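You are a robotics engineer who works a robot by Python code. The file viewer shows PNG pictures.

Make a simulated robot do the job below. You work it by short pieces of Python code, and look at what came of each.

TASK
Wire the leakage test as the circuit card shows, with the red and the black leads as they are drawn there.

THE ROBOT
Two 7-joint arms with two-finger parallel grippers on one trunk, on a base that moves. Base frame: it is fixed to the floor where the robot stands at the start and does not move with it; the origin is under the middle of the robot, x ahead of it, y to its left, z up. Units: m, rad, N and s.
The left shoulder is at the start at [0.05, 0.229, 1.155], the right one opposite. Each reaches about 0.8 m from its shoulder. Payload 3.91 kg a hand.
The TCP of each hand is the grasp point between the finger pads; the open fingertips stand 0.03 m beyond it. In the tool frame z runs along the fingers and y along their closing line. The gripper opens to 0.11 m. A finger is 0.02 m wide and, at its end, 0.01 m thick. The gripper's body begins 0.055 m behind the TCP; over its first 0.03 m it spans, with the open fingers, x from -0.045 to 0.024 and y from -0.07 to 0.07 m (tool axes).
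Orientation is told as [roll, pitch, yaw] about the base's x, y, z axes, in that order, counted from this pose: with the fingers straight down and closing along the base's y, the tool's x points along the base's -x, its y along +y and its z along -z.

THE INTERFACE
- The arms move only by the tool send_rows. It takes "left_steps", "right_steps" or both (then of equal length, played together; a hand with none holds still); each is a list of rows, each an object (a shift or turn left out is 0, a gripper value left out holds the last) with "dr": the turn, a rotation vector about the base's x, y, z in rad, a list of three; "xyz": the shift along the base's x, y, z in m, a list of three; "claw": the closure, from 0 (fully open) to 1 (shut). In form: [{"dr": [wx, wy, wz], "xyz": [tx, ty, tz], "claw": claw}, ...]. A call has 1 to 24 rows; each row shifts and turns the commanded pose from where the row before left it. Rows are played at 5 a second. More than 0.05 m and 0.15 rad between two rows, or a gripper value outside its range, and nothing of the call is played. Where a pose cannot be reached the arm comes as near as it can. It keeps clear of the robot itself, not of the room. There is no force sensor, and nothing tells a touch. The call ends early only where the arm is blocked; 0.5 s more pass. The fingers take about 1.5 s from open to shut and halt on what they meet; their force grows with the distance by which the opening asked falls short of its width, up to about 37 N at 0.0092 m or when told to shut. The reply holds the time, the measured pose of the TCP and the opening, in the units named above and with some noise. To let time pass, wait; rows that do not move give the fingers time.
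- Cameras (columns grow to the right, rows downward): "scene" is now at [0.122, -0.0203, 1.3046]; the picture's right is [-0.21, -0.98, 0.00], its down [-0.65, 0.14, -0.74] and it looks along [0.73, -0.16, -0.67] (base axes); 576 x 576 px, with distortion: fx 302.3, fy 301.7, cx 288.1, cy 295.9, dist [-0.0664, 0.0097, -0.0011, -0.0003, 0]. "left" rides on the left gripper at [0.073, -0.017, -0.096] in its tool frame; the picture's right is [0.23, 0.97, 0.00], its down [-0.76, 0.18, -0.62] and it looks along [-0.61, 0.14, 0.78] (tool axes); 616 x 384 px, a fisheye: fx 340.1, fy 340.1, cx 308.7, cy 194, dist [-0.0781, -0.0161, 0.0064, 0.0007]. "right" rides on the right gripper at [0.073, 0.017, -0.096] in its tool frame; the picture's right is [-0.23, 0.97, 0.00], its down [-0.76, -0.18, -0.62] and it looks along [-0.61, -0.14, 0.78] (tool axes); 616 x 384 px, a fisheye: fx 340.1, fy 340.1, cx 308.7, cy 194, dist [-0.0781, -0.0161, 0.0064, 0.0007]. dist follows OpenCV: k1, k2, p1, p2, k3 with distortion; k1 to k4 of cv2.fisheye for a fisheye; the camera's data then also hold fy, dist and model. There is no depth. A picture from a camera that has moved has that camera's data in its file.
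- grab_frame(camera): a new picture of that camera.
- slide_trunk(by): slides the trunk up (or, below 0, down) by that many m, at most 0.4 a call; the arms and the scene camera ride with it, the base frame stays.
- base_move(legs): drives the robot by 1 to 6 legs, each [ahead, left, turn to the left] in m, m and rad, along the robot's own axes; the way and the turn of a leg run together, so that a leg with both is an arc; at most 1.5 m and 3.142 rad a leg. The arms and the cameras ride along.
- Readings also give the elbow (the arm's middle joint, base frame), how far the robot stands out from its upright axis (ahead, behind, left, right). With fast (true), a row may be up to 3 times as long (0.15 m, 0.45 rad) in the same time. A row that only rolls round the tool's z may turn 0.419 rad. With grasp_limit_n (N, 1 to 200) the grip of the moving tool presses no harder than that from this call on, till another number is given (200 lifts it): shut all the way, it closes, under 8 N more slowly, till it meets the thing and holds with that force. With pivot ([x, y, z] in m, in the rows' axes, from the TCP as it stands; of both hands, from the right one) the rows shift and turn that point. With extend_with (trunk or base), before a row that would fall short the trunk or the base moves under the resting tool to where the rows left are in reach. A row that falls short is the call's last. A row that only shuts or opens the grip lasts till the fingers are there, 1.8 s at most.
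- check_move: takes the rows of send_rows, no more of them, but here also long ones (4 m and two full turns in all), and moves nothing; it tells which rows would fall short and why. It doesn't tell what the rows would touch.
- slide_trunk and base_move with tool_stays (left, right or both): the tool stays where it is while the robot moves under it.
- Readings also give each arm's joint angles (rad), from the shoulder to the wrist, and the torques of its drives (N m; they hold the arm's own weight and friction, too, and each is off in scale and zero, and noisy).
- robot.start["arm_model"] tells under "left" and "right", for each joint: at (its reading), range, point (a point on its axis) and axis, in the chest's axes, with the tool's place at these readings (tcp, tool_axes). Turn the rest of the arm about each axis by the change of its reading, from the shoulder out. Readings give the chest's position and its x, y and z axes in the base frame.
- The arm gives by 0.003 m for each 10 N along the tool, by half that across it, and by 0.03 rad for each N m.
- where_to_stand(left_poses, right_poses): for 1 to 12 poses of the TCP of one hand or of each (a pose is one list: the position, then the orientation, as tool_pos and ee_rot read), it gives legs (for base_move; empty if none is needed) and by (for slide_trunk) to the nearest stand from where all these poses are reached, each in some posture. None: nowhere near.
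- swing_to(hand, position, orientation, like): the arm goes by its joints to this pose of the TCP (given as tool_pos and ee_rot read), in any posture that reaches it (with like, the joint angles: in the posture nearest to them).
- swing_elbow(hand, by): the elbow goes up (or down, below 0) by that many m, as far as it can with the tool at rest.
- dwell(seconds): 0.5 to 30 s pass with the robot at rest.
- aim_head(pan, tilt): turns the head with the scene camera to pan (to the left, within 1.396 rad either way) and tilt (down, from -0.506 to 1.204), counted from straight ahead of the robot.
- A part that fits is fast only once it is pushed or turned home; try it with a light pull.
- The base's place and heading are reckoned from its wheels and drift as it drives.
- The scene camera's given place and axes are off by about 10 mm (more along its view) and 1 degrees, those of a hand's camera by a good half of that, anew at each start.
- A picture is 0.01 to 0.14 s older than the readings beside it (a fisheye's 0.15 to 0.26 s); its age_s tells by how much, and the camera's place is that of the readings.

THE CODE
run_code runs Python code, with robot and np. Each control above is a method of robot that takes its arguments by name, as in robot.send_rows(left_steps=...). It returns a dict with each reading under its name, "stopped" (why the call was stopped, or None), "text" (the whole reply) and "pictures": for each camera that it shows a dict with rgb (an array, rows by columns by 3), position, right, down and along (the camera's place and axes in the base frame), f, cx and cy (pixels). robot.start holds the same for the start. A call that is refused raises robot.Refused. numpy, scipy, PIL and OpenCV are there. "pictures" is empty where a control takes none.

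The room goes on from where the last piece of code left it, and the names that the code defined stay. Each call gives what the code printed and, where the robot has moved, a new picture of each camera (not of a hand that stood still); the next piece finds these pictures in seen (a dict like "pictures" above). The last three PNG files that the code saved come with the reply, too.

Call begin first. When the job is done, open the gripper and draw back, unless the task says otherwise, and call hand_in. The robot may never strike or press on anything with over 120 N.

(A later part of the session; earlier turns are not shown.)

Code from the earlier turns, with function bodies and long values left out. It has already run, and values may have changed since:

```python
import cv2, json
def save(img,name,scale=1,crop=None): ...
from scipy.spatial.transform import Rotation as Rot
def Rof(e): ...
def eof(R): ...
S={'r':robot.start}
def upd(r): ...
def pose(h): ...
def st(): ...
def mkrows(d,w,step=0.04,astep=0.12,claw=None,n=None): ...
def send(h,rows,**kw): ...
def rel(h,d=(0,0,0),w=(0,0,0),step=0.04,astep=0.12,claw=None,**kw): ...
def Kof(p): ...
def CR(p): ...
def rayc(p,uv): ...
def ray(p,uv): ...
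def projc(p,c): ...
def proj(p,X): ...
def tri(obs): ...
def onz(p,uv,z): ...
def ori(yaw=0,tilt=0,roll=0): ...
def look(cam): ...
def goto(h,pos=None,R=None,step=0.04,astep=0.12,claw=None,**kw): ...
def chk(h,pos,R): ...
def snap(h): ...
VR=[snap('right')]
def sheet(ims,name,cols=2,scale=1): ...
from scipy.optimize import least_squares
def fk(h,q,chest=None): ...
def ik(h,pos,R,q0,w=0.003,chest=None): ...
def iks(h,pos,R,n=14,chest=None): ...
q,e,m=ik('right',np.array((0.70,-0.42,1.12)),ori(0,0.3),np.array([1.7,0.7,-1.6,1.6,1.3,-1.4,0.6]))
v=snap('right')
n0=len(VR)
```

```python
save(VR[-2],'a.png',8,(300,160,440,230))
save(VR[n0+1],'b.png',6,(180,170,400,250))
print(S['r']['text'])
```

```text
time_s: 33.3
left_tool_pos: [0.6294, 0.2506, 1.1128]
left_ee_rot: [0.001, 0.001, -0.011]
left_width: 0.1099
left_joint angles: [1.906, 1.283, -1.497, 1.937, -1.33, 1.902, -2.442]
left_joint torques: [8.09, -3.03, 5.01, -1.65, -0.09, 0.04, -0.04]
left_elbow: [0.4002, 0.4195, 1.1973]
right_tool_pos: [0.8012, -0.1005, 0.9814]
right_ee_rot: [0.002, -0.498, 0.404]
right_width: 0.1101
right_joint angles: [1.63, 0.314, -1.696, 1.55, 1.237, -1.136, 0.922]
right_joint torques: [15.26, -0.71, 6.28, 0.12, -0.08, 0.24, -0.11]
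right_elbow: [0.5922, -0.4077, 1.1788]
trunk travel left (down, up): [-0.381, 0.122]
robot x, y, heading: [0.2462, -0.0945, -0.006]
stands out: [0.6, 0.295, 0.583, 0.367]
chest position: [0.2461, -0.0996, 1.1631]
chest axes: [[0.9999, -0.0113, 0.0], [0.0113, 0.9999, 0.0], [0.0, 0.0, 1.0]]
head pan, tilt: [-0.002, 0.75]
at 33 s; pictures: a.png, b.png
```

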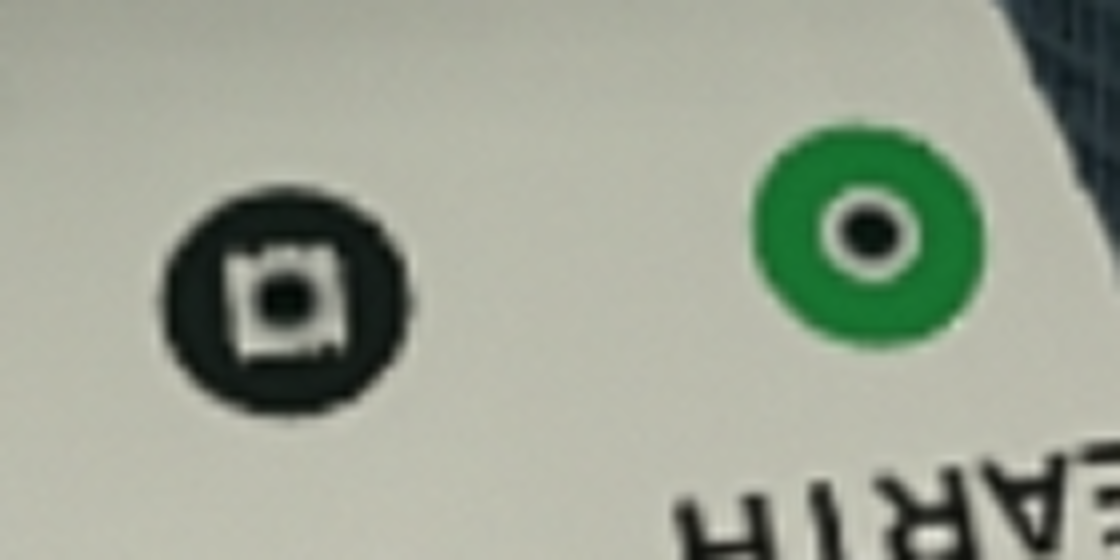

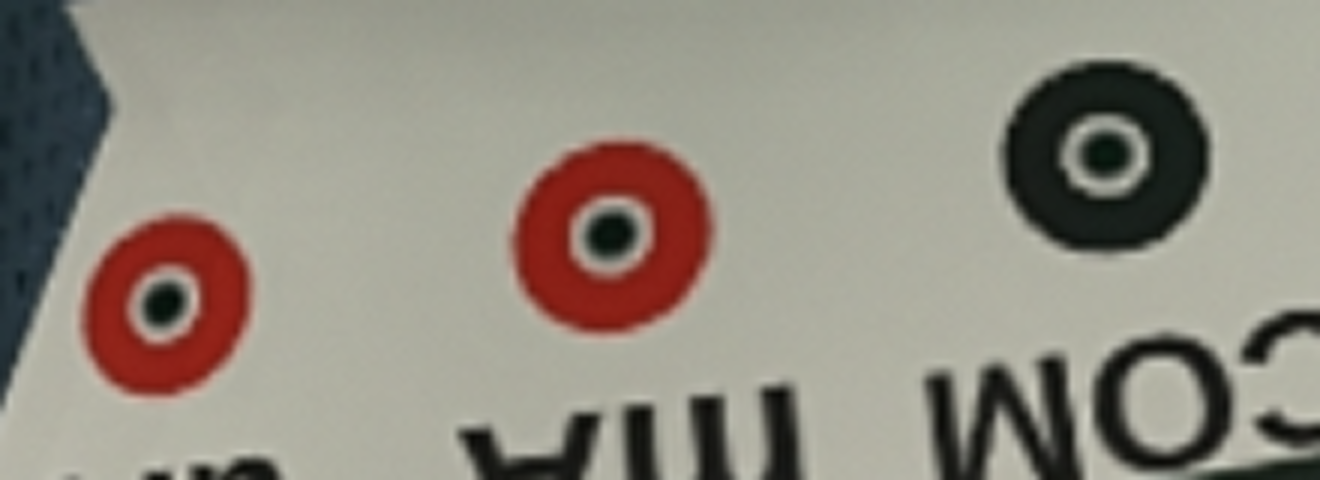

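```python
from scipy import ndimage as ndi
SK={'uA':-0.4424,'mA':-0.392,'COM':-0.3416,'J-':-0.232,'J+':-0.157,'S-':-0.045,'E':0.005,'S+':0.055,'10k':0.155,'1k':0.205,'IN':0.255}
SK={k:np.array([0.982-0.0*y,y,0.863]) for k,y in SK.items()}
CAL={'left':np.zeros(6),'right':np.zeros(6),'scene':np.zeros(6)}
def cal(p,c=None):
    if c is None: c=CAL[p['cam']]
    q=dict(p); R=CR(p); U,_,Vt=np.linalg.svd(R); R=U@Vt
    q['position']=p['position']+R@c[:3]; R2=R@Rot.from_rotvec(c[3:]).as_matrix()
    q['right'],q['down'],q['along']=R2.T; return q
def rect(p,C,a,b,half=(0.02,0.02),res=0.0002):
    u=np.arange(-half[0],half[0]+res/2,res); v=np.arange(-half[1],half[1]+res/2,res)
    U,V=np.meshgrid(u,v); X=C+U[...,None]*np.array(a)+V[...,None]*np.array(b)
    uv=proj(p,X.reshape(-1,3)).reshape(U.shape+(2,)).astype(np.float32)
    return cv2.remap(p['rgb'],uv[...,0],uv[...,1],cv2.INTER_CUBIC),u,v
def findsock(p,C,half=0.022,dbg=None):
    c=(C-p['position'])@CR(p)
    if c[2]<0.03: return None
    uv=proj(p,C)
    if not(12<uv[0]<604 and 12<uv[1]<370): return None
    im,u,v=rect(p,C,(0,-1,0),(0,0,-1),(half,half))
    g=im.min(2).astype(float); bg=np.percentile(g,85); lo=np.percentile(g,5)
    m=ndi.binary_fill_holes(g<(bg+lo)/2); lab,n=ndi.label(m); best=None
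    for i in range(1,n+1):
        mm=lab==i; A=mm.sum()*0.04
        if not 220<A<420 or mm[0].any() or mm[-1].any() or mm[:,0].any() or mm[:,-1].any(): continue
        ys,xs=np.nonzero(mm); cx,cy=xs.mean(),ys.mean()
        rr=np.hypot(xs-cx,ys-cy).max()*0.2
        if rr>np.sqrt(A/np.pi)*1.13: continue
        X=C+(u[0]+cx*0.0002)*np.array((0,-1,0))+(v[0]+cy*0.0002)*np.array((0,0,-1))
        best=(proj(p,X),X,2*np.sqrt(A/np.pi))
    return best
def getobs(views):
    O=[]
    for i,v in enumerate(views):
        for k in SK:
            b=findsock(cal(v),SK[k])
            if b is not None: O.append((i,k,b[0],b[1],b[2]))
    return O
O=getobs(VR)
for o in O: print(o[0],o[1],o[2].round(1),o[3],round(o[4],1))
```

```text
0 uA [238.5 156.5] [ 0.982  -0.4451  0.862 ] 21.3
0 mA [287.6 147.2] [ 0.982  -0.3932  0.8635] 21.1
0 COM [339.3 138.4] [ 0.982  -0.3419  0.865 ] 20.9
0 J+ [508.6 116.9] [ 0.982  -0.1571  0.8703] 20.3
0 S- [574.9 112.5] [ 0.982  -0.0461  0.8735] 19.9
1 uA [232.4 254.2] [ 0.982  -0.4418  0.8594] 21.0
1 mA [278.6 248.8] [ 0.982  -0.3905  0.8607] 20.8
1 COM [324.5 242.6] [ 0.982  -0.3397  0.862 ] 20.6
1 J- [419.3 227.3] [ 0.982  -0.2247  0.8648] 20.2
1 S- [522.6 206.3] [ 0.982  -0.045   0.8692] 19.9
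1 E [541.4 201.8] [0.982  0.0025 0.8704] 20.0
1 S+ [557.3 197.9] [0.982  0.0494 0.8715] 19.9
2 uA [322.6 153.6] [ 0.982  -0.4437  0.8591] 20.9
2 mA [356.7 148. ] [ 0.982  -0.3925  0.861 ] 20.8
2 COM [390.2 142.9] [ 0.982  -0.3417  0.8627] 20.6
2 J+ [498.3 128.6] [ 0.982  -0.1576  0.8692] 20.4
2 S- [547.8 123.7] [ 0.982  -0.0461  0.8732] 20.2
2 E [565.2 122.1] [0.982  0.0017 0.8749] 20.0
3 uA [295.4 175. ] [ 0.982  -0.4437  0.8648] 21.5
3 mA [366.2 163.6] [ 0.982  -0.3918  0.8662] 21.3
3 J- [552.4 138.2] [ 0.982  -0.2261  0.8704] 20.5
3 J+ [596.8 133.3] [ 0.982  -0.1583  0.8721] 20.3
4 uA [207.  220.3] [ 0.982  -0.4474  0.8638] 21.8
4 mA [281.4 208.8] [ 0.982  -0.3948  0.8649] 21.5
4 COM [363.8 195.4] [ 0.982  -0.3429  0.8658] 21.3
4 J- [525.7 167.5] [ 0.982  -0.2269  0.8681] 20.7
4 J+ [586.2 156.4] [ 0.982  -0.1582  0.8694] 20.5
5 mA [327.  182.1] [ 0.982  -0.402   0.8636] 21.8
5 COM [379.1 160.4] [ 0.982  -0.3488  0.8649] 21.6
5 J- [512.7 105.2] [ 0.982  -0.2295  0.868 ] 21.1
5 J+ [581.4  77.1] [ 0.982  -0.1587  0.8698] 20.9
6 uA [ 77.1 160.1] [ 0.982  -0.4398  0.8638] 21.4
6 mA [130.1 165.8] [ 0.982  -0.3882  0.8648] 21.2
6 J- [318.8 188. ] [ 0.982  -0.2225  0.868 ] 20.3
6 J+ [381.8 195.8] [ 0.982  -0.1544  0.8692] 19.9
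7 uA [ 48.7 287.3] [ 0.982  -0.451   0.8592] 22.3
7 mA [ 82.2 277.8] [ 0.982  -0.3972  0.8605] 21.9
7 J- [271.2 220.8] [ 0.982  -0.2254  0.8649] 20.9
7 J+ [370.2 189.2] [ 0.982  -0.1551  0.8667] 20.7
7 S- [495.2 147.4] [ 0.982  -0.0429  0.8695] 20.0
7 E [531.1 134.9] [0.982  0.0047 0.8707] 19.8
7 S+ [558.5 125.3] [0.982  0.0516 0.8719] 19.7
7 10k [595.6 111.9] [0.982  0.1433 0.8742] 19.5
8 J- [310.  176.3] [ 0.982  -0.236   0.8676] 21.2
8 J+ [387.5 163.6] [ 0.982  -0.1633  0.8694] 21.0
8 S- [534.5 142. ] [ 0.982  -0.0469  0.8723] 20.6
8 E [589.8 135. ] [0.982  0.0024 0.8735] 20.3
9 COM [ 31.6 229.3] [ 0.982  -0.3498  0.8638] 21.6
9 J- [103.  222.2] [ 0.982  -0.2288  0.8666] 21.1
9 S- [335.2 197.1] [ 0.982  -0.0428  0.8708] 20.1
9 E [408.2 188.8] [0.982  0.0057 0.872 ] 19.8
10 mA [ 24.5 169.8] [ 0.982  -0.3947  0.8635] 21.4
10 COM [ 52.6 168.2] [ 0.982  -0.3427  0.8645] 21.2
10 J- [139.7 165.4] [ 0.982  -0.2248  0.867 ] 20.7
10 J+ [206.1 164.7] [ 0.982  -0.1544  0.8684] 20.4
10 S- [319.6 165.7] [ 0.982  -0.041   0.8707] 20.1
10 E [364.2 166.8] [0.982  0.0075 0.8717] 19.7
10 S+ [403.8 168.2] [0.982  0.0555 0.8728] 19.7
at 33 s; pictures: none, as the robot has not moved
```

```python
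def BA(views,O,cams,verbose=True,fixcal=False):
    ks=[k for k in SK if sum(o[1]==k for o in O)>=1]
    nv=len(views)
    def un(x):
        c={cn:x[6*i:6*i+6] for i,cn in enumerate(cams)}; o=6*len(cams)
        P={k:x[o+3*i:o+3*i+3] for i,k in enumerate(ks)}; o+=3*len(ks)
        return c,P,x[o:].reshape(nv,6)
    def f(x):
        c,P,e=un(x); res=[]
        for i,v in enumerate(views):
            oo=[o for o in O if o[0]==i]
            if not oo: continue
            p=cal(cal(v,c[v['cam']]),e[i])
            res.append(((proj(p,np.array([P[o[1]] for o in oo]))-np.array([o[2] for o in oo]))/0.2).ravel())
        res.append((e/np.array([.0003]*3+[.001]*3)).ravel())
        for cn in cams: res.append((c[cn]-(CAL[cn] if fixcal else 0))/np.array([.006]*3+[.012]*3)*(100 if fixcal else 1))
        for k in ks: res.append((P[k]-SK[k])/0.02)
        return np.concatenate(res)
    x0=np.r_[np.concatenate([CAL[c] for c in cams]),np.concatenate([SK[k] for k in ks]),np.zeros(6*nv)]
    s=least_squares(f,x0,x_scale=0.001,loss='soft_l1',f_scale=2,max_nfev=25)
    c,P,e=un(s.x); cov=np.linalg.inv(s.jac.T@s.jac); sd=np.sqrt(np.diag(cov))
    if verbose:
        print('rms px',np.sqrt(np.mean(s.fun[:2*len(O)]**2))*0.2)
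        for i,cn in enumerate(cams): print(cn,c[cn],'sd',sd[6*i:6*i+6])
        for i,k in enumerate(ks): print(k,P[k],sd[6*len(cams)+3*i:][:3])
        print((e*1000).round(2))
    return c,P,e
c,P,e=BA(VR,O,['right'])
```

```text
rms px 0.05165004934924389
right [ 0.0051 -0.0015 -0.0092 -0.0066  0.0007 -0.0085] sd [0.0005 0.0011 0.0006 0.0011 0.0014 0.0011]
uA [ 0.9673 -0.4362  0.8735] [0.0007 0.0005 0.0013]
mA [ 0.9685 -0.3862  0.8735] [0.0006 0.0005 0.0013]
COM [ 0.9701 -0.3362  0.8733] [0.0005 0.0005 0.0012]
J- [ 0.9728 -0.2213  0.8733] [0.0005 0.0005 0.0012]
J+ [ 0.9745 -0.1514  0.8734] [0.0006 0.0005 0.0012]
S- [ 0.9773 -0.0369  0.8735] [0.0009 0.0005 0.0011]
E [0.9784 0.0129 0.8735] [0.0011 0.0005 0.0011]
S+ [0.9798 0.0628 0.8734] [0.0013 0.0009 0.0012]
10k [0.9808 0.1593 0.8743] [0.0093 0.0171 0.0058]
[[-0.26  0.05 -0.1  -0.12 -0.38 -0.41]
 [ 0.05  0.03 -0.01 -0.26  0.01  0.  ]
 [ 0.21 -0.17  0.08  0.69  0.74 -0.89]
 [-0.31 -0.23  0.02  0.5  -0.62 -0.64]
 [ 0.37  0.79  0.   -1.07  0.76  1.44]
 [-0.12 -0.14  0.23  0.32 -0.31 -0.08]
 [-0.04  0.18 -0.22 -0.82 -0.19  0.42]
 [-0.47  0.05  0.04 -0.06 -0.8   0.39]
 [ 0.44 -0.17 -0.1   0.74  1.05  0.29]
 [ 0.07 -0.15 -0.19  0.24 -0.1  -1.12]
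 [-0.02  0.03  0.22 -0.34  0.19  0.52]]
at 33 s; pictures: none, as the robot has not moved
```

```python
CAL['right']=c['right'].copy()
for k in P: SK[k]=P[k].copy()
dS=(SK['S+']-SK['uA']); dS/=np.linalg.norm(dS)
for k,d in (('10k',0.1),('1k',0.15),('IN',0.2)): SK[k]=SK['S+']+dS*d
goto('right',(0.66,-0.50,1.05),ori(0,0.2)); VR.append(snap('right'))
VL=[]
for pos,o in [((0.80,0.2,1.0),ori(0.0,0.45,0)),((0.89,0.22,0.92),ori(0.0,0.45,0)),((0.85,0.12,0.94),ori(0.6,0.5,0.0)),((0.86,0.16,0.95),ori(-0.3,0.45,0.0)),((0.89,0.05,0.92),ori(0.0,0.3,0.25)),((0.86,0.0,0.94),ori(0.3,0.5,-0.25)),((0.88,-0.08,0.92),ori(-0.1,0.45,0)),((0.76,0.0,0.98),ori(-0.4,0.4,0))]:
    t=chk('left',pos,o); 
    if 'every row' not in t: print(pos,t); continue
    goto('left',pos,o); VL.append(snap('left'))
    print(pose('left')[0],S['r']['left_ee_rot'],S['r']['left_joint angles'])
sheet(VL,'a.png')
```

```text
[0.7983 0.1997 0.9986] [0.004, -0.445, -0.003] [1.588, 1.031, -1.581, 1.745, -1.869, 1.244, -2.37]
[0.8916 0.2217 0.9172] [-0.007, -0.457, 0.0] [1.435, 0.794, -1.578, 1.225, -1.843, 1.033, -2.623]
[0.8485 0.1198 0.9449] [0.005, -0.502, 0.602] [1.503, 0.597, -1.621, 1.461, -2.124, 1.45, -1.604]
[0.8618 0.1594 0.9497] [-0.002, -0.444, -0.296] [1.482, 0.82, -1.557, 1.422, -1.775, 1.091, -2.78]
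[0.8919 0.0494 0.9184] [0.248, -0.299, -0.001] [1.531, 0.265, -1.733, 0.995, -1.899, 1.368, -2.295]
[ 0.8581 -0.001   0.9399] [-0.256, -0.505, 0.306] [1.491, 0.506, -1.632, 1.492, -2.079, 1.101, -1.77]
[ 0.8812 -0.079   0.9217] [0.0, -0.453, -0.105] [1.501, 0.171, -1.676, 1.1, -1.946, 1.148, -2.201]
[ 0.7608 -0.0031  0.9781] [0.008, -0.39, -0.4] [1.618, 0.632, -1.641, 1.812, -1.836, 1.257, -2.297]
at 52 s; pictures: scene, right, left, a.png
```

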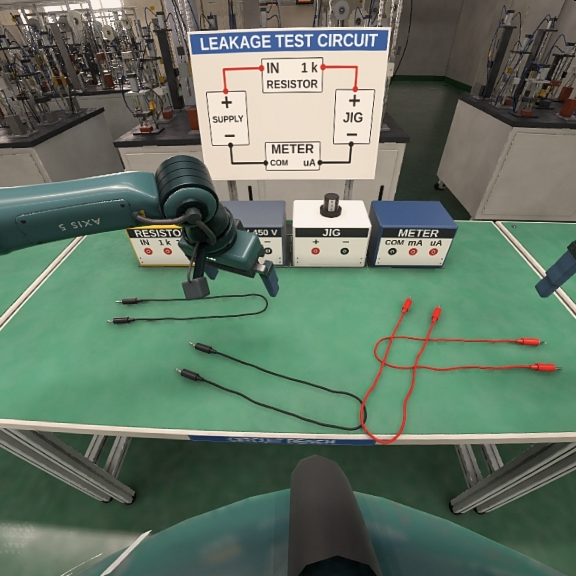

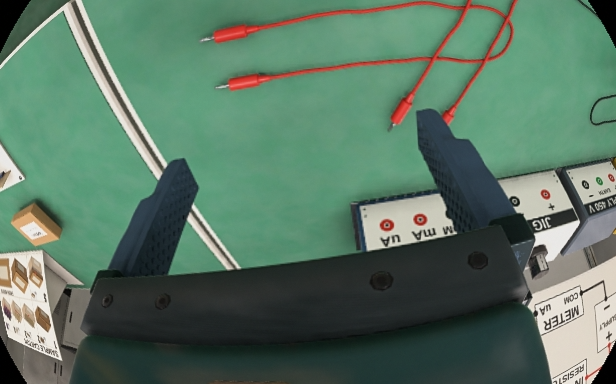

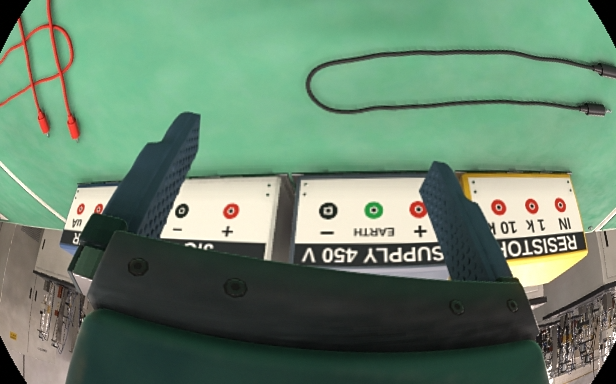

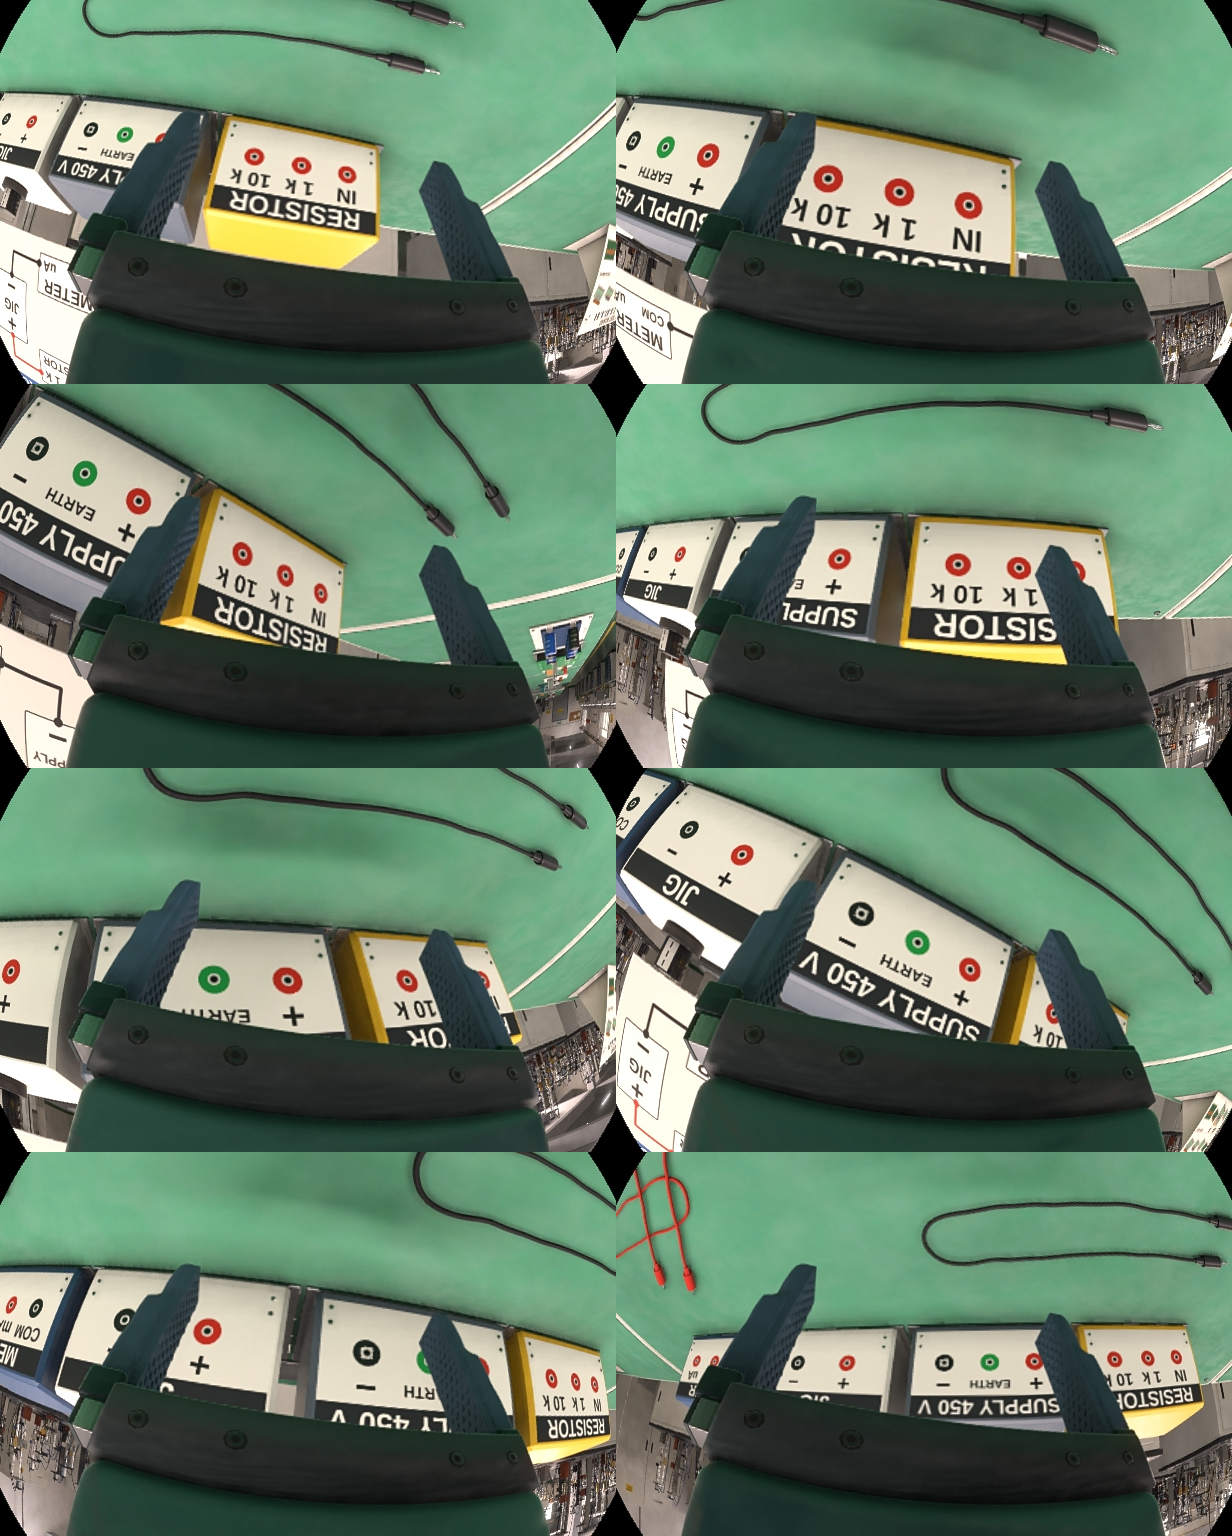

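```python
OL=getobs(VL); print(len(OL))
c,P,e=BA(VL,OL,['left'])
CAL['left']=c['left'].copy()
VA=VR+VL; OA=getobs(VA); print(len(OA))
c,P,e=BA(VA,OA,['left','right'])
```

```text
37
rms px 0.05122169906151483
left [-0.0024 -0.0011 -0.0095  0.0024 -0.0024  0.006 ] sd [0.0006 0.0012 0.0009 0.0017 0.0026 0.0015]
J- [ 0.9664 -0.2175  0.878 ] [0.0062 0.0051 0.0037]
J+ [ 0.9698 -0.1494  0.8771] [0.0025 0.0011 0.002 ]
S- [ 0.9761 -0.0362  0.8751] [0.0012 0.0008 0.0015]
E [0.9778 0.0137 0.8749] [0.001  0.0009 0.0015]
S+ [0.9797 0.0637 0.8744] [0.0008 0.0009 0.0014]
10k [0.9831 0.1638 0.8738] [0.0007 0.0009 0.0013]
1k [0.9849 0.2139 0.8735] [0.0008 0.0008 0.0013]
IN [0.9865 0.264  0.8733] [0.001  0.0007 0.0013]
[[-0.12 -0.08  0.06  0.29 -0.48  0.02]
 [ 0.28 -0.12 -0.09  0.34  0.65 -0.18]
 [-0.26  0.04 -0.04 -0.03 -0.87 -0.13]
 [-0.18  0.23  0.07 -0.74 -0.56 -0.28]
 [ 0.15  0.12  0.04 -0.5   0.34  0.46]
 [ 0.36 -0.39  0.25  0.9   1.32  0.17]
 [-0.05  0.44 -0.06 -1.13  0.02  0.4 ]
 [-0.14 -0.23 -0.26  0.83 -0.29 -0.42]]
121
rms px 0.05353292139133331
left [-0.0036 -0.0011 -0.0093  0.      0.0018  0.0063] sd [0.0004 0.0008 0.0005 0.0015 0.001  0.0009]
right [ 0.0059 -0.0003 -0.0105 -0.0079 -0.0004 -0.0088] sd [0.0004 0.0008 0.0004 0.001  0.0008 0.0009]
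uA [ 0.9667 -0.436   0.8756] [0.0005 0.0004 0.0009]
mA [ 0.9682 -0.386   0.8755] [0.0005 0.0004 0.0009]
COM [ 0.9698 -0.336   0.8753] [0.0004 0.0004 0.0009]
J- [ 0.9727 -0.221   0.8752] [0.0004 0.0004 0.0008]
J+ [ 0.9746 -0.1511  0.8751] [0.0004 0.0004 0.0008]
S- [ 0.9778 -0.0361  0.8749] [0.0004 0.0004 0.0008]
E [0.9792 0.014  0.8747] [0.0004 0.0004 0.0008]
S+ [0.9805 0.064  0.8747] [0.0004 0.0004 0.0008]
10k [0.9832 0.1641 0.8745] [0.0005 0.0004 0.0008]
1k [0.9846 0.2141 0.8744] [0.0006 0.0004 0.0008]
IN [0.9859 0.264  0.8744] [0.0007 0.0005 0.0008]
[[-0.33  0.07 -0.17 -0.08 -0.48 -0.28]
 [ 0.17 -0.13  0.    0.44  0.09  0.15]
 [ 0.19 -0.24  0.    1.35  0.9  -0.64]
 [-0.5  -0.15 -0.02  0.37 -0.86 -0.49]
 [ 0.21  0.91  0.02 -1.16  0.34  1.5 ]
 [-0.26 -0.05  0.24  0.31 -0.91  0.23]
 [-0.12  0.2  -0.1  -0.95  0.28  0.31]
 [-0.25 -0.14  0.07  0.26 -0.77  0.54]
 [ 0.14 -0.1  -0.3   0.63  0.44  0.41]
 [ 0.34 -0.27 -0.14  0.49 -0.04 -1.81]
 [ 0.12  0.01  0.32 -0.18  0.79  0.21]
 [ 0.19  0.28  0.06 -2.22  0.17 -0.38]
 [-0.25 -0.15  0.14  0.51 -0.71 -0.09]
 [ 0.5   0.02 -0.23  0.07  0.68 -0.33]
 [-0.28  0.11 -0.36 -0.16 -0.96 -0.26]
 [-0.07  0.25  0.13 -0.87  0.02 -0.58]
 [ 0.34  0.2   0.01 -0.6   0.85  0.15]
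 [ 0.12 -0.6   0.58  0.66  1.47  0.64]
 [-0.12  0.35 -0.19 -0.89 -0.67  0.76]
 [-0.13 -0.32 -0.01  1.41 -0.47 -0.19]]
at 52 s; pictures: none, as the robot has not moved
```

```python
CAL['left']=c['left'].copy();CAL['right']=c['right'].copy()
for k in P: SK[k]=P[k].copy()
goto('left',(0.66,0.30,1.05),ori(0,0.2))
print(chk('right',(0.55,-0.45,1.0),ori(1.9,0.2)))
goto('right',(0.55,-0.45,1.0),ori(1.9,0.2)); v=snap('right'); st()
SC=look('scene')
```

```text
every row is in reach
left [0.6595, 0.3031, 1.0493] [-0.01, -0.207, 0.0] 0.1099 q [1.731, 1.452, -1.485, 1.953, -1.555, 1.607, -2.628]
right [0.5528, -0.4537, 1.0] [-0.001, -0.194, 1.894] 0.1101 q [1.571, 1.587, -1.464, 2.189, 1.819, -1.602, -1.29]
t 58.2 base [0.2462, -0.0945, -0.006] chest [0.2463, -0.0999, 1.157]
at 58 s; pictures: scene, right, left
```

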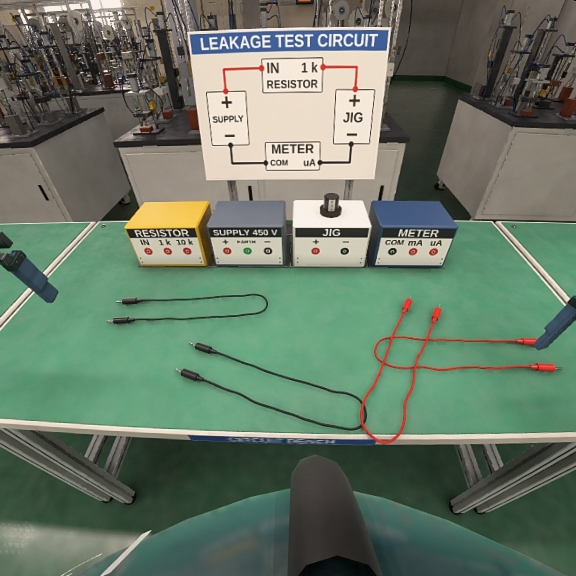

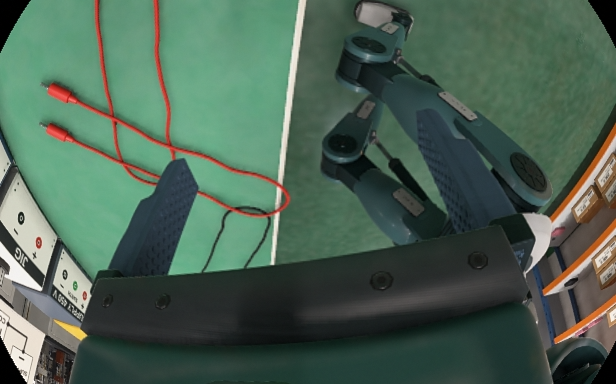

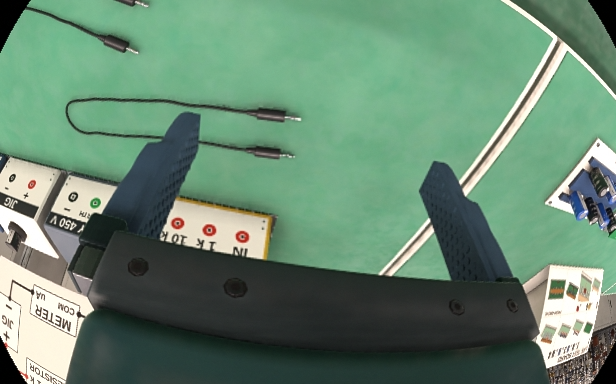

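```python
vr=cal(v)
for uv,z in [((285,120),0.82),((275,260),0.82),((335,75),0.45),((322,160),0.45),((420,130),0.6),((510,190),0.75),((530,240),0.82)]: print(uv,onz(vr,uv,z))
# plug tips
print(tri([(cal(VR[0]),(205,23)),(cal(VR[1]),(227,123)),(cal(VR[2]),(315,58)),(cal(VR[5]),(171,474-384)),(vr,(41,86))]))
print(tri([(cal(VR[0]),(280,27)),(cal(VR[1]),(291,140)),(cal(VR[2]),(360,68)),(cal(VR[5]),(250,448-384)),(vr,(39,124))]))
# scene calibration
sc_uv={'IN':(149.2,251.6),'1k':(168,251.4),'10k':(187.2,251.4),'S+':(227,251),'E':(247.7,251),'S-':(268.3,251),'J+':(315.8,251.2),'J-':(344.8,251.3),'COM':(392,252),'mA':(413,252.3),'uA':(433,252.5)}
save(SC,'a.png',4,(110,190,470,340))
def ortho(p,C,half,res,yaw=0):
    a=np.array([np.sin(yaw),-np.cos(yaw),0]);b=-np.array([np.cos(yaw),np.sin(yaw),0])
    return rect(p,np.array(C),a,b,half,res)[0]
ims=[]
for z in (0.82,0.826,0.832):
    ims.append(np.hstack([ortho(cal(w),(0.82,-0.38,z),(0.06,0.06),0.0004) for w in (VR[1],VR[5],v,VR[-1])]))
save(np.vstack(ims),'b.png')
```

```text
(285, 120) [ 0.5542 -0.3515  0.82  ]
(275, 260) [ 0.5567 -0.0747  0.82  ]
(335, 75) [ 0.446  -0.2024  0.45  ]
(322, 160) [0.4413 0.0545 0.45  ]
(420, 130) [ 0.2896 -0.1871  0.6   ]
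(510, 190) [ 0.1372 -0.1935  0.75  ]
(530, 240) [ 0.0621 -0.1267  0.82  ]
(array([ 0.8331, -0.417 ,  0.8296]), [array([-0.2, -2.2]), array([ 1. , -0.1]), array([-0.1,  0.1]), array([0.4, 1.1]), array([-0.8, -0.3])])
(array([ 0.8626, -0.3622,  0.828 ]), [array([0.7, 0.2]), array([ 0.4, -0.3]), array([-0.3, -0.4]), array([-0.2,  0.7]), array([-0.2, -0.2])])
at 58 s; pictures: a.png, b.png
```

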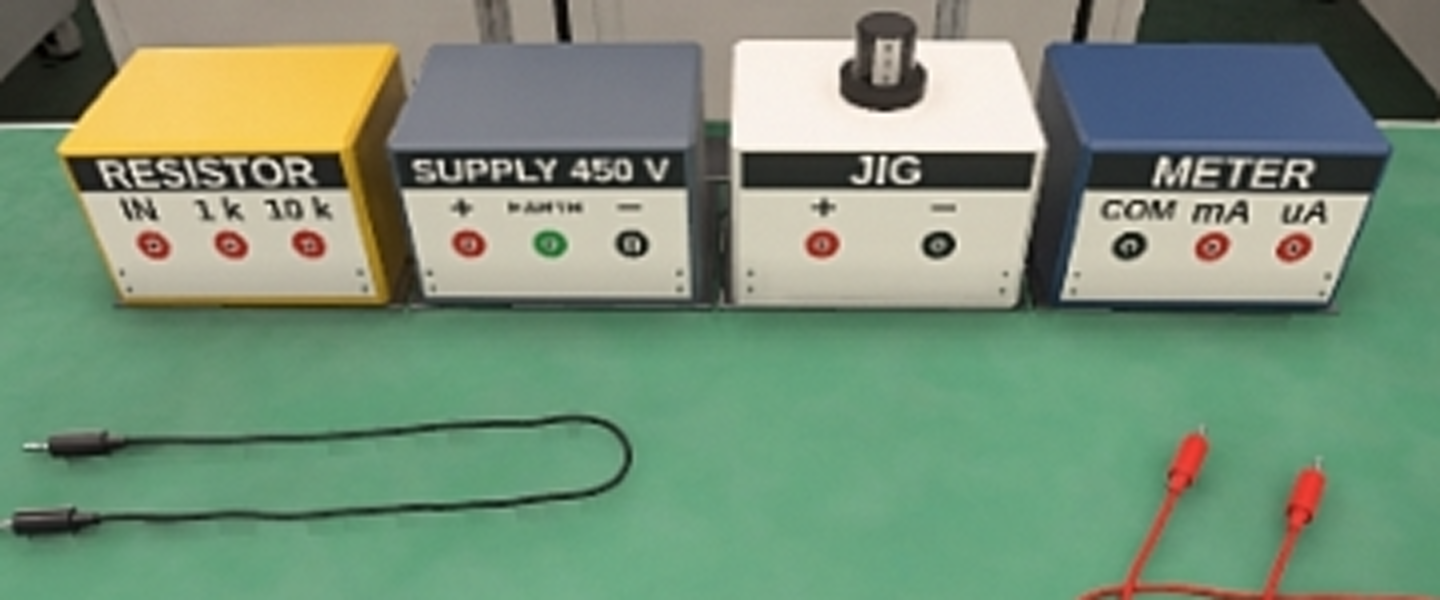

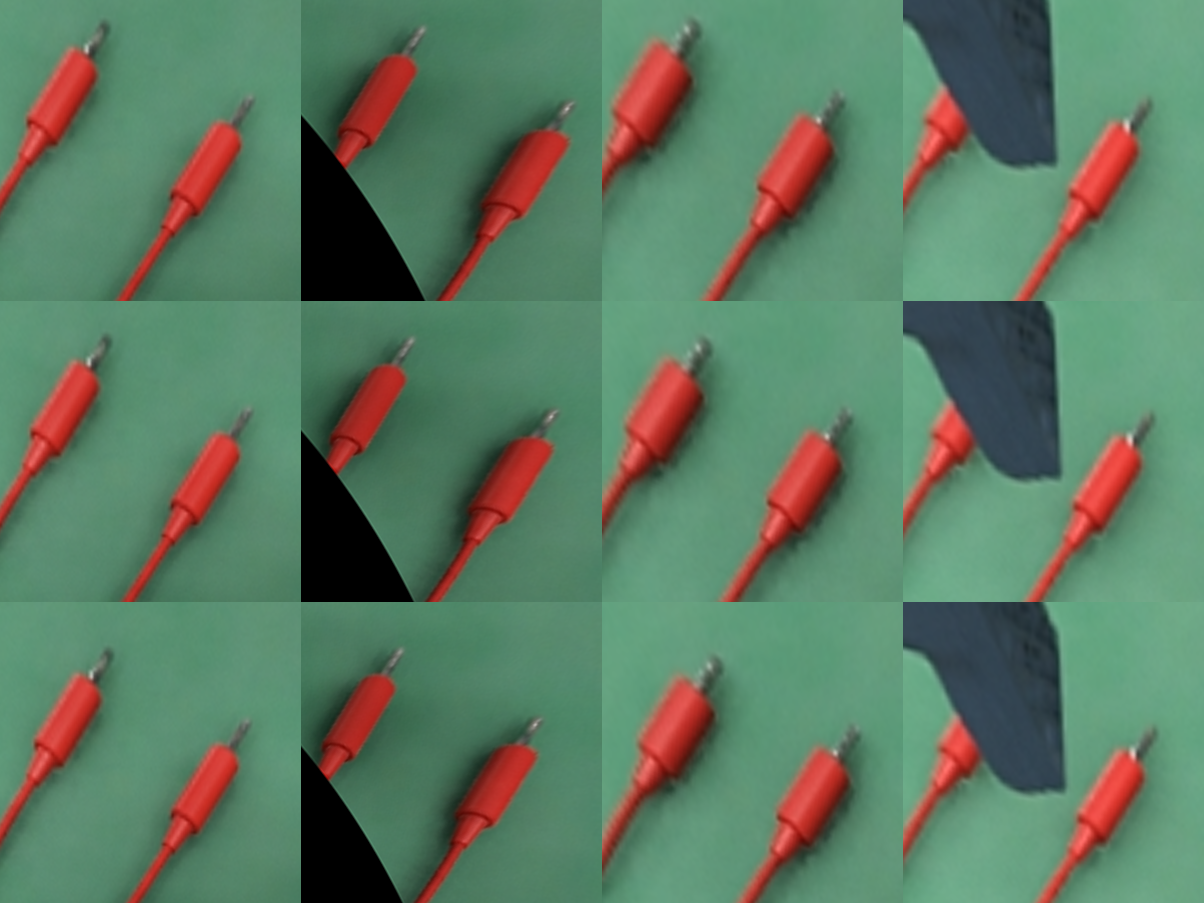

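```python
pix=lambda x,y:(110+(x+0.5)/4-0.5,190+(y+0.5)/4-0.5)
sc_uv={'IN':pix(153,245),'1k':pix(230,245),'10k':pix(308,244),'S+':pix(468,243),'E':pix(550,243),'S-':pix(632,243),'J+':pix(822,243),'J-':pix(938,244),'COM':pix(1129,245),'mA':pix(1211,246),'uA':pix(1293,247)}
Xs=[SK[k] for k in sc_uv]; Us=list(sc_uv.values())
ZP=0.829
Xs+=[np.array([0.8626,-0.3622,ZP]),np.array([0.8331,-0.417,ZP])]; Us+=[pix(1203,427),pix(1320,458)]
vl=cal(dict(seen['left'],cam='left'))
Xs+=[onz(vl,(294,156),ZP),onz(vl,(302,119),ZP),onz(vl,(138,52),ZP)]; Us+=[pix(23,446),(106.5,322),(190.5,343.5)]
w=cal(VR[-1]); Xs+=[onz(w,(201,41),ZP)]; Us+=[(562,367.7)]
Xs=np.array(Xs);Us=np.array(Us)
s=least_squares(lambda c:np.r_[(proj(cal(SC,c),Xs)-Us).ravel()/0.4,c/np.array([.01]*3+[.017]*3)],np.zeros(6),loss='soft_l1')
print(s.x,(proj(cal(SC,s.x),Xs)-Us).round(1)); CAL['scene']=s.x
def topview(p,name='top.png',C=(0.78,-0.15,0.825),half=(0.6,0.27),res=0.001):
    im=ortho(cal(p),C,half,res).copy()
    for y in np.arange(np.ceil((C[1]-half[0])*10)/10,C[1]+half[0],0.1):
        u=int((C[1]+half[0]-y)/res); cv2.line(im,(u,0),(u,8),(255,255,0),1); cv2.putText(im,'%.1f'%y,(u-12,20),0,0.4,(255,255,0),1)
        for x in np.arange(np.ceil((C[0]-half[1])*10)/10,C[0]+half[1],0.1):
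            vv=int((C[0]+half[1]-x)/res); cv2.drawMarker(im,(u,vv),(255,255,0),0,5)
    for x in np.arange(np.ceil((C[0]-half[1])*10)/10,C[0]+half[1],0.1):
        vv=int((C[0]+half[1]-x)/res); cv2.putText(im,'%.1f'%x,(2,vv+4),0,0.4,(255,255,0),1)
    save(im,name)
topview(SC)
```

```text
[-0.0058 -0.0022  0.0048 -0.0197 -0.0251  0.0032] [[ 0.1  0.2]
 [ 0.2  0.1]
 [ 0.3  0.2]
 [ 0.3  0.2]
 [ 0.1  0.2]
 [ 0.1  0.1]
 [ 0.1  0.1]
 [ 0.2 -0.1]
 [ 0.1 -0.1]
 [ 0.3 -0.2]
 [ 0.3 -0.3]
 [ 0.2 -1.1]
 [-0.8  0.1]
 [-0.4  0.7]
 [-1.5 -0.7]
 [-2.5 -0.1]
 [-2.   0. ]]
at 58 s; pictures: top.png
```

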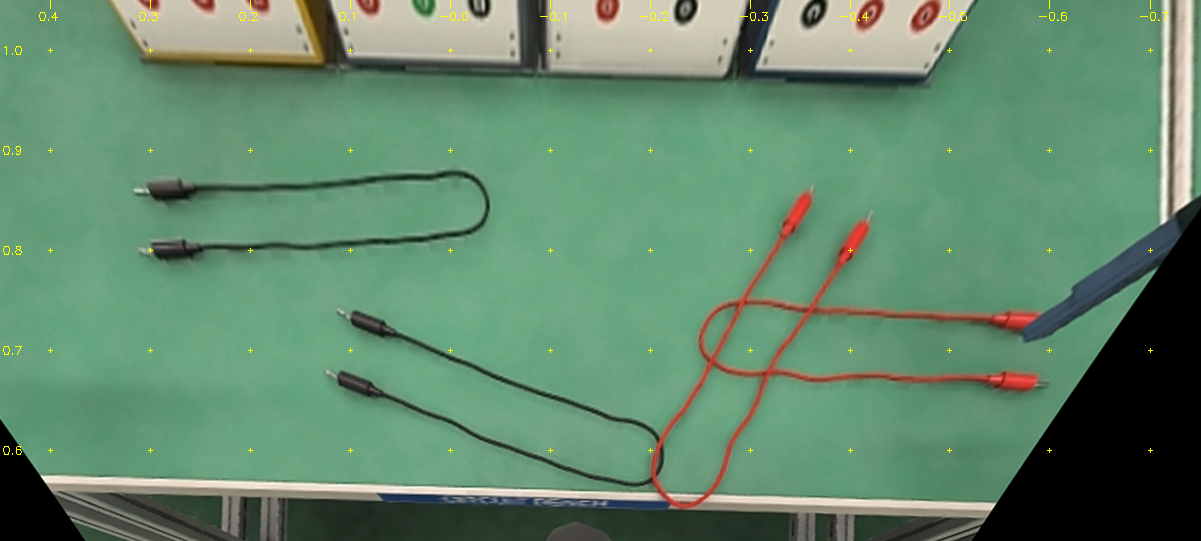

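```python
goto('right',(0.62,-0.42,1.02),ori(0.6,0.25))
upd(robot.base_move(legs=[[0.085,0.0,0]]))
def reloc(views,verbose=True,half=0.022):
    # planar shift + turn of the socket row (odometry drift), plus z
    global SK
    for it in range(2):
        O=[]
        for i,v in enumerate(views):
            for k in SK:
                b=findsock(cal(v),SK[k],half)
                if b is not None: O.append((i,k,b[0]))
        if not O: print('no sockets'); return None
        C0=np.mean([SK[o[1]] for o in O],0)
        def T(x,X): return C0+Rot.from_rotvec([0,0,x[3]]).apply(X-C0)+x[:3]
        cv=[cal(v) for v in views]
        f=lambda x:np.r_[np.concatenate([(proj(cv[o[0]],T(x,SK[o[1]]))-o[2])/0.4 for o in O]),x/np.array([.01,.01,.002,.01])]
        s=least_squares(f,np.zeros(4),x_scale=0.001,loss='soft_l1',f_scale=2)
        SK={k:T(s.x,X) for k,X in SK.items()}
        if verbose: print('reloc',[(o[0],o[1]) for o in O],s.x,'rms px %.2f'%(0.4*np.sqrt(np.mean(s.fun[:-4]**2))))
    return s.x
def pyaw():
    d=SK['IN']-SK['uA']; return np.arctan2(-d[0],d[1])
goto('left',(0.82,0.14,0.97),ori(0,0.4)); a=snap('left')
reloc([a]); print(SK['S-'],pyaw()); st()
```

```text
reloc [(0, 'J-'), (0, 'J+'), (0, 'S-'), (0, 'S+'), (0, '10k'), (0, '1k'), (0, 'IN')] [-0.0006 -0.0003  0.0007 -0.0002] rms px 0.03
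reloc [(0, 'J+'), (0, 'S-'), (0, 'S+'), (0, '10k'), (0, '1k'), (0, 'IN')] [ 0.      0.     -0.     -0.0001] rms px 0.03
[ 0.9771 -0.0364  0.8756] -0.027674048996127888
left [0.8187, 0.1391, 0.9713] [0.001, -0.398, -0.002] 0.1099 q [1.55, 1.03, -1.583, 2.018, -1.937, 1.339, -2.096]
right [0.7039, -0.4201, 1.0177] [0.003, -0.251, 0.606] 0.1101 q [1.555, 1.438, -1.391, 2.196, 1.63, -1.456, 0.145]
t 64.3 base [0.3309, -0.0972, -0.011] chest [0.3322, -0.1005, 1.1571]
at 64 s; pictures: scene, right, left
```

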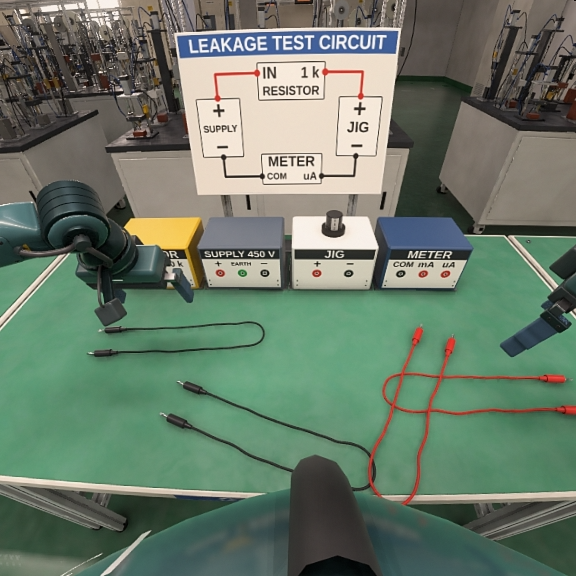

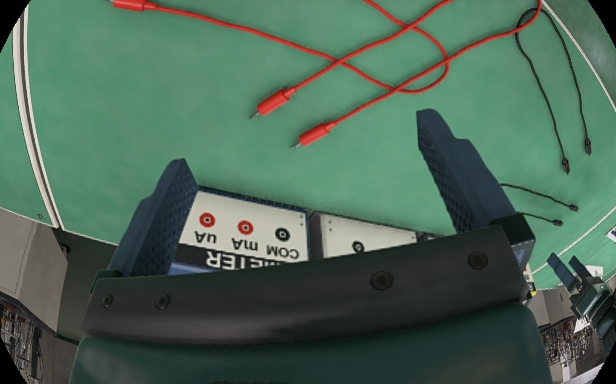

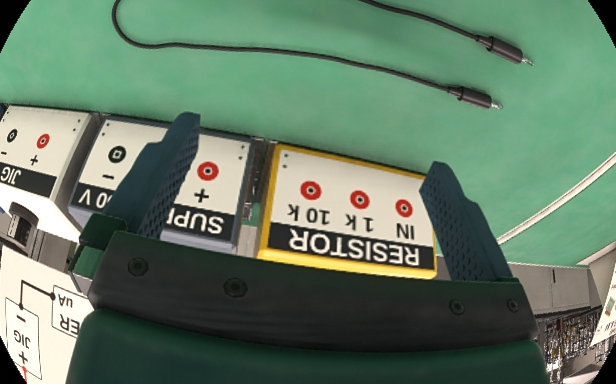

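```python
def cl(w): return float(np.clip(1-w/0.11,0,1))
TILT=0.25
va=cal(a); print(onz(va,(503,107),ZP),onz(va,(462,94),ZP))
print(chk('left',(0.86,0.28,0.92),ori(1.6,TILT)))
goto('left',(0.86,0.25,0.93),ori(0.6,0.0)); v1=snap('left')
goto('left',(0.86,0.28,0.905),ori(1.6,TILT),claw=cl(0.05)); v2=snap('left')
st()
save(np.hstack([ortho(cal(w),(0.861,0.285,ZP),(0.03,0.05),0.00015,1.6) for w in (a,v1,v2)]),'a.png')
```

```text
[0.852  0.3117 0.829 ] [0.8565 0.265  0.829 ]
every row is in reach
left [0.8587, 0.2804, 0.9048] [0.004, -0.249, 1.597] 0.0503 q [1.511, 0.922, -1.677, 1.41, -1.794, 1.543, -1.019]
right [0.7038, -0.42, 1.0177] [0.003, -0.25, 0.606] 0.1101 q [1.567, 1.435, -1.379, 2.192, 1.646, -1.477, 0.147]
t 69.2 base [0.3309, -0.0972, -0.011] chest [0.3332, -0.1009, 1.1512]
at 69 s; pictures: scene, left, a.png
```

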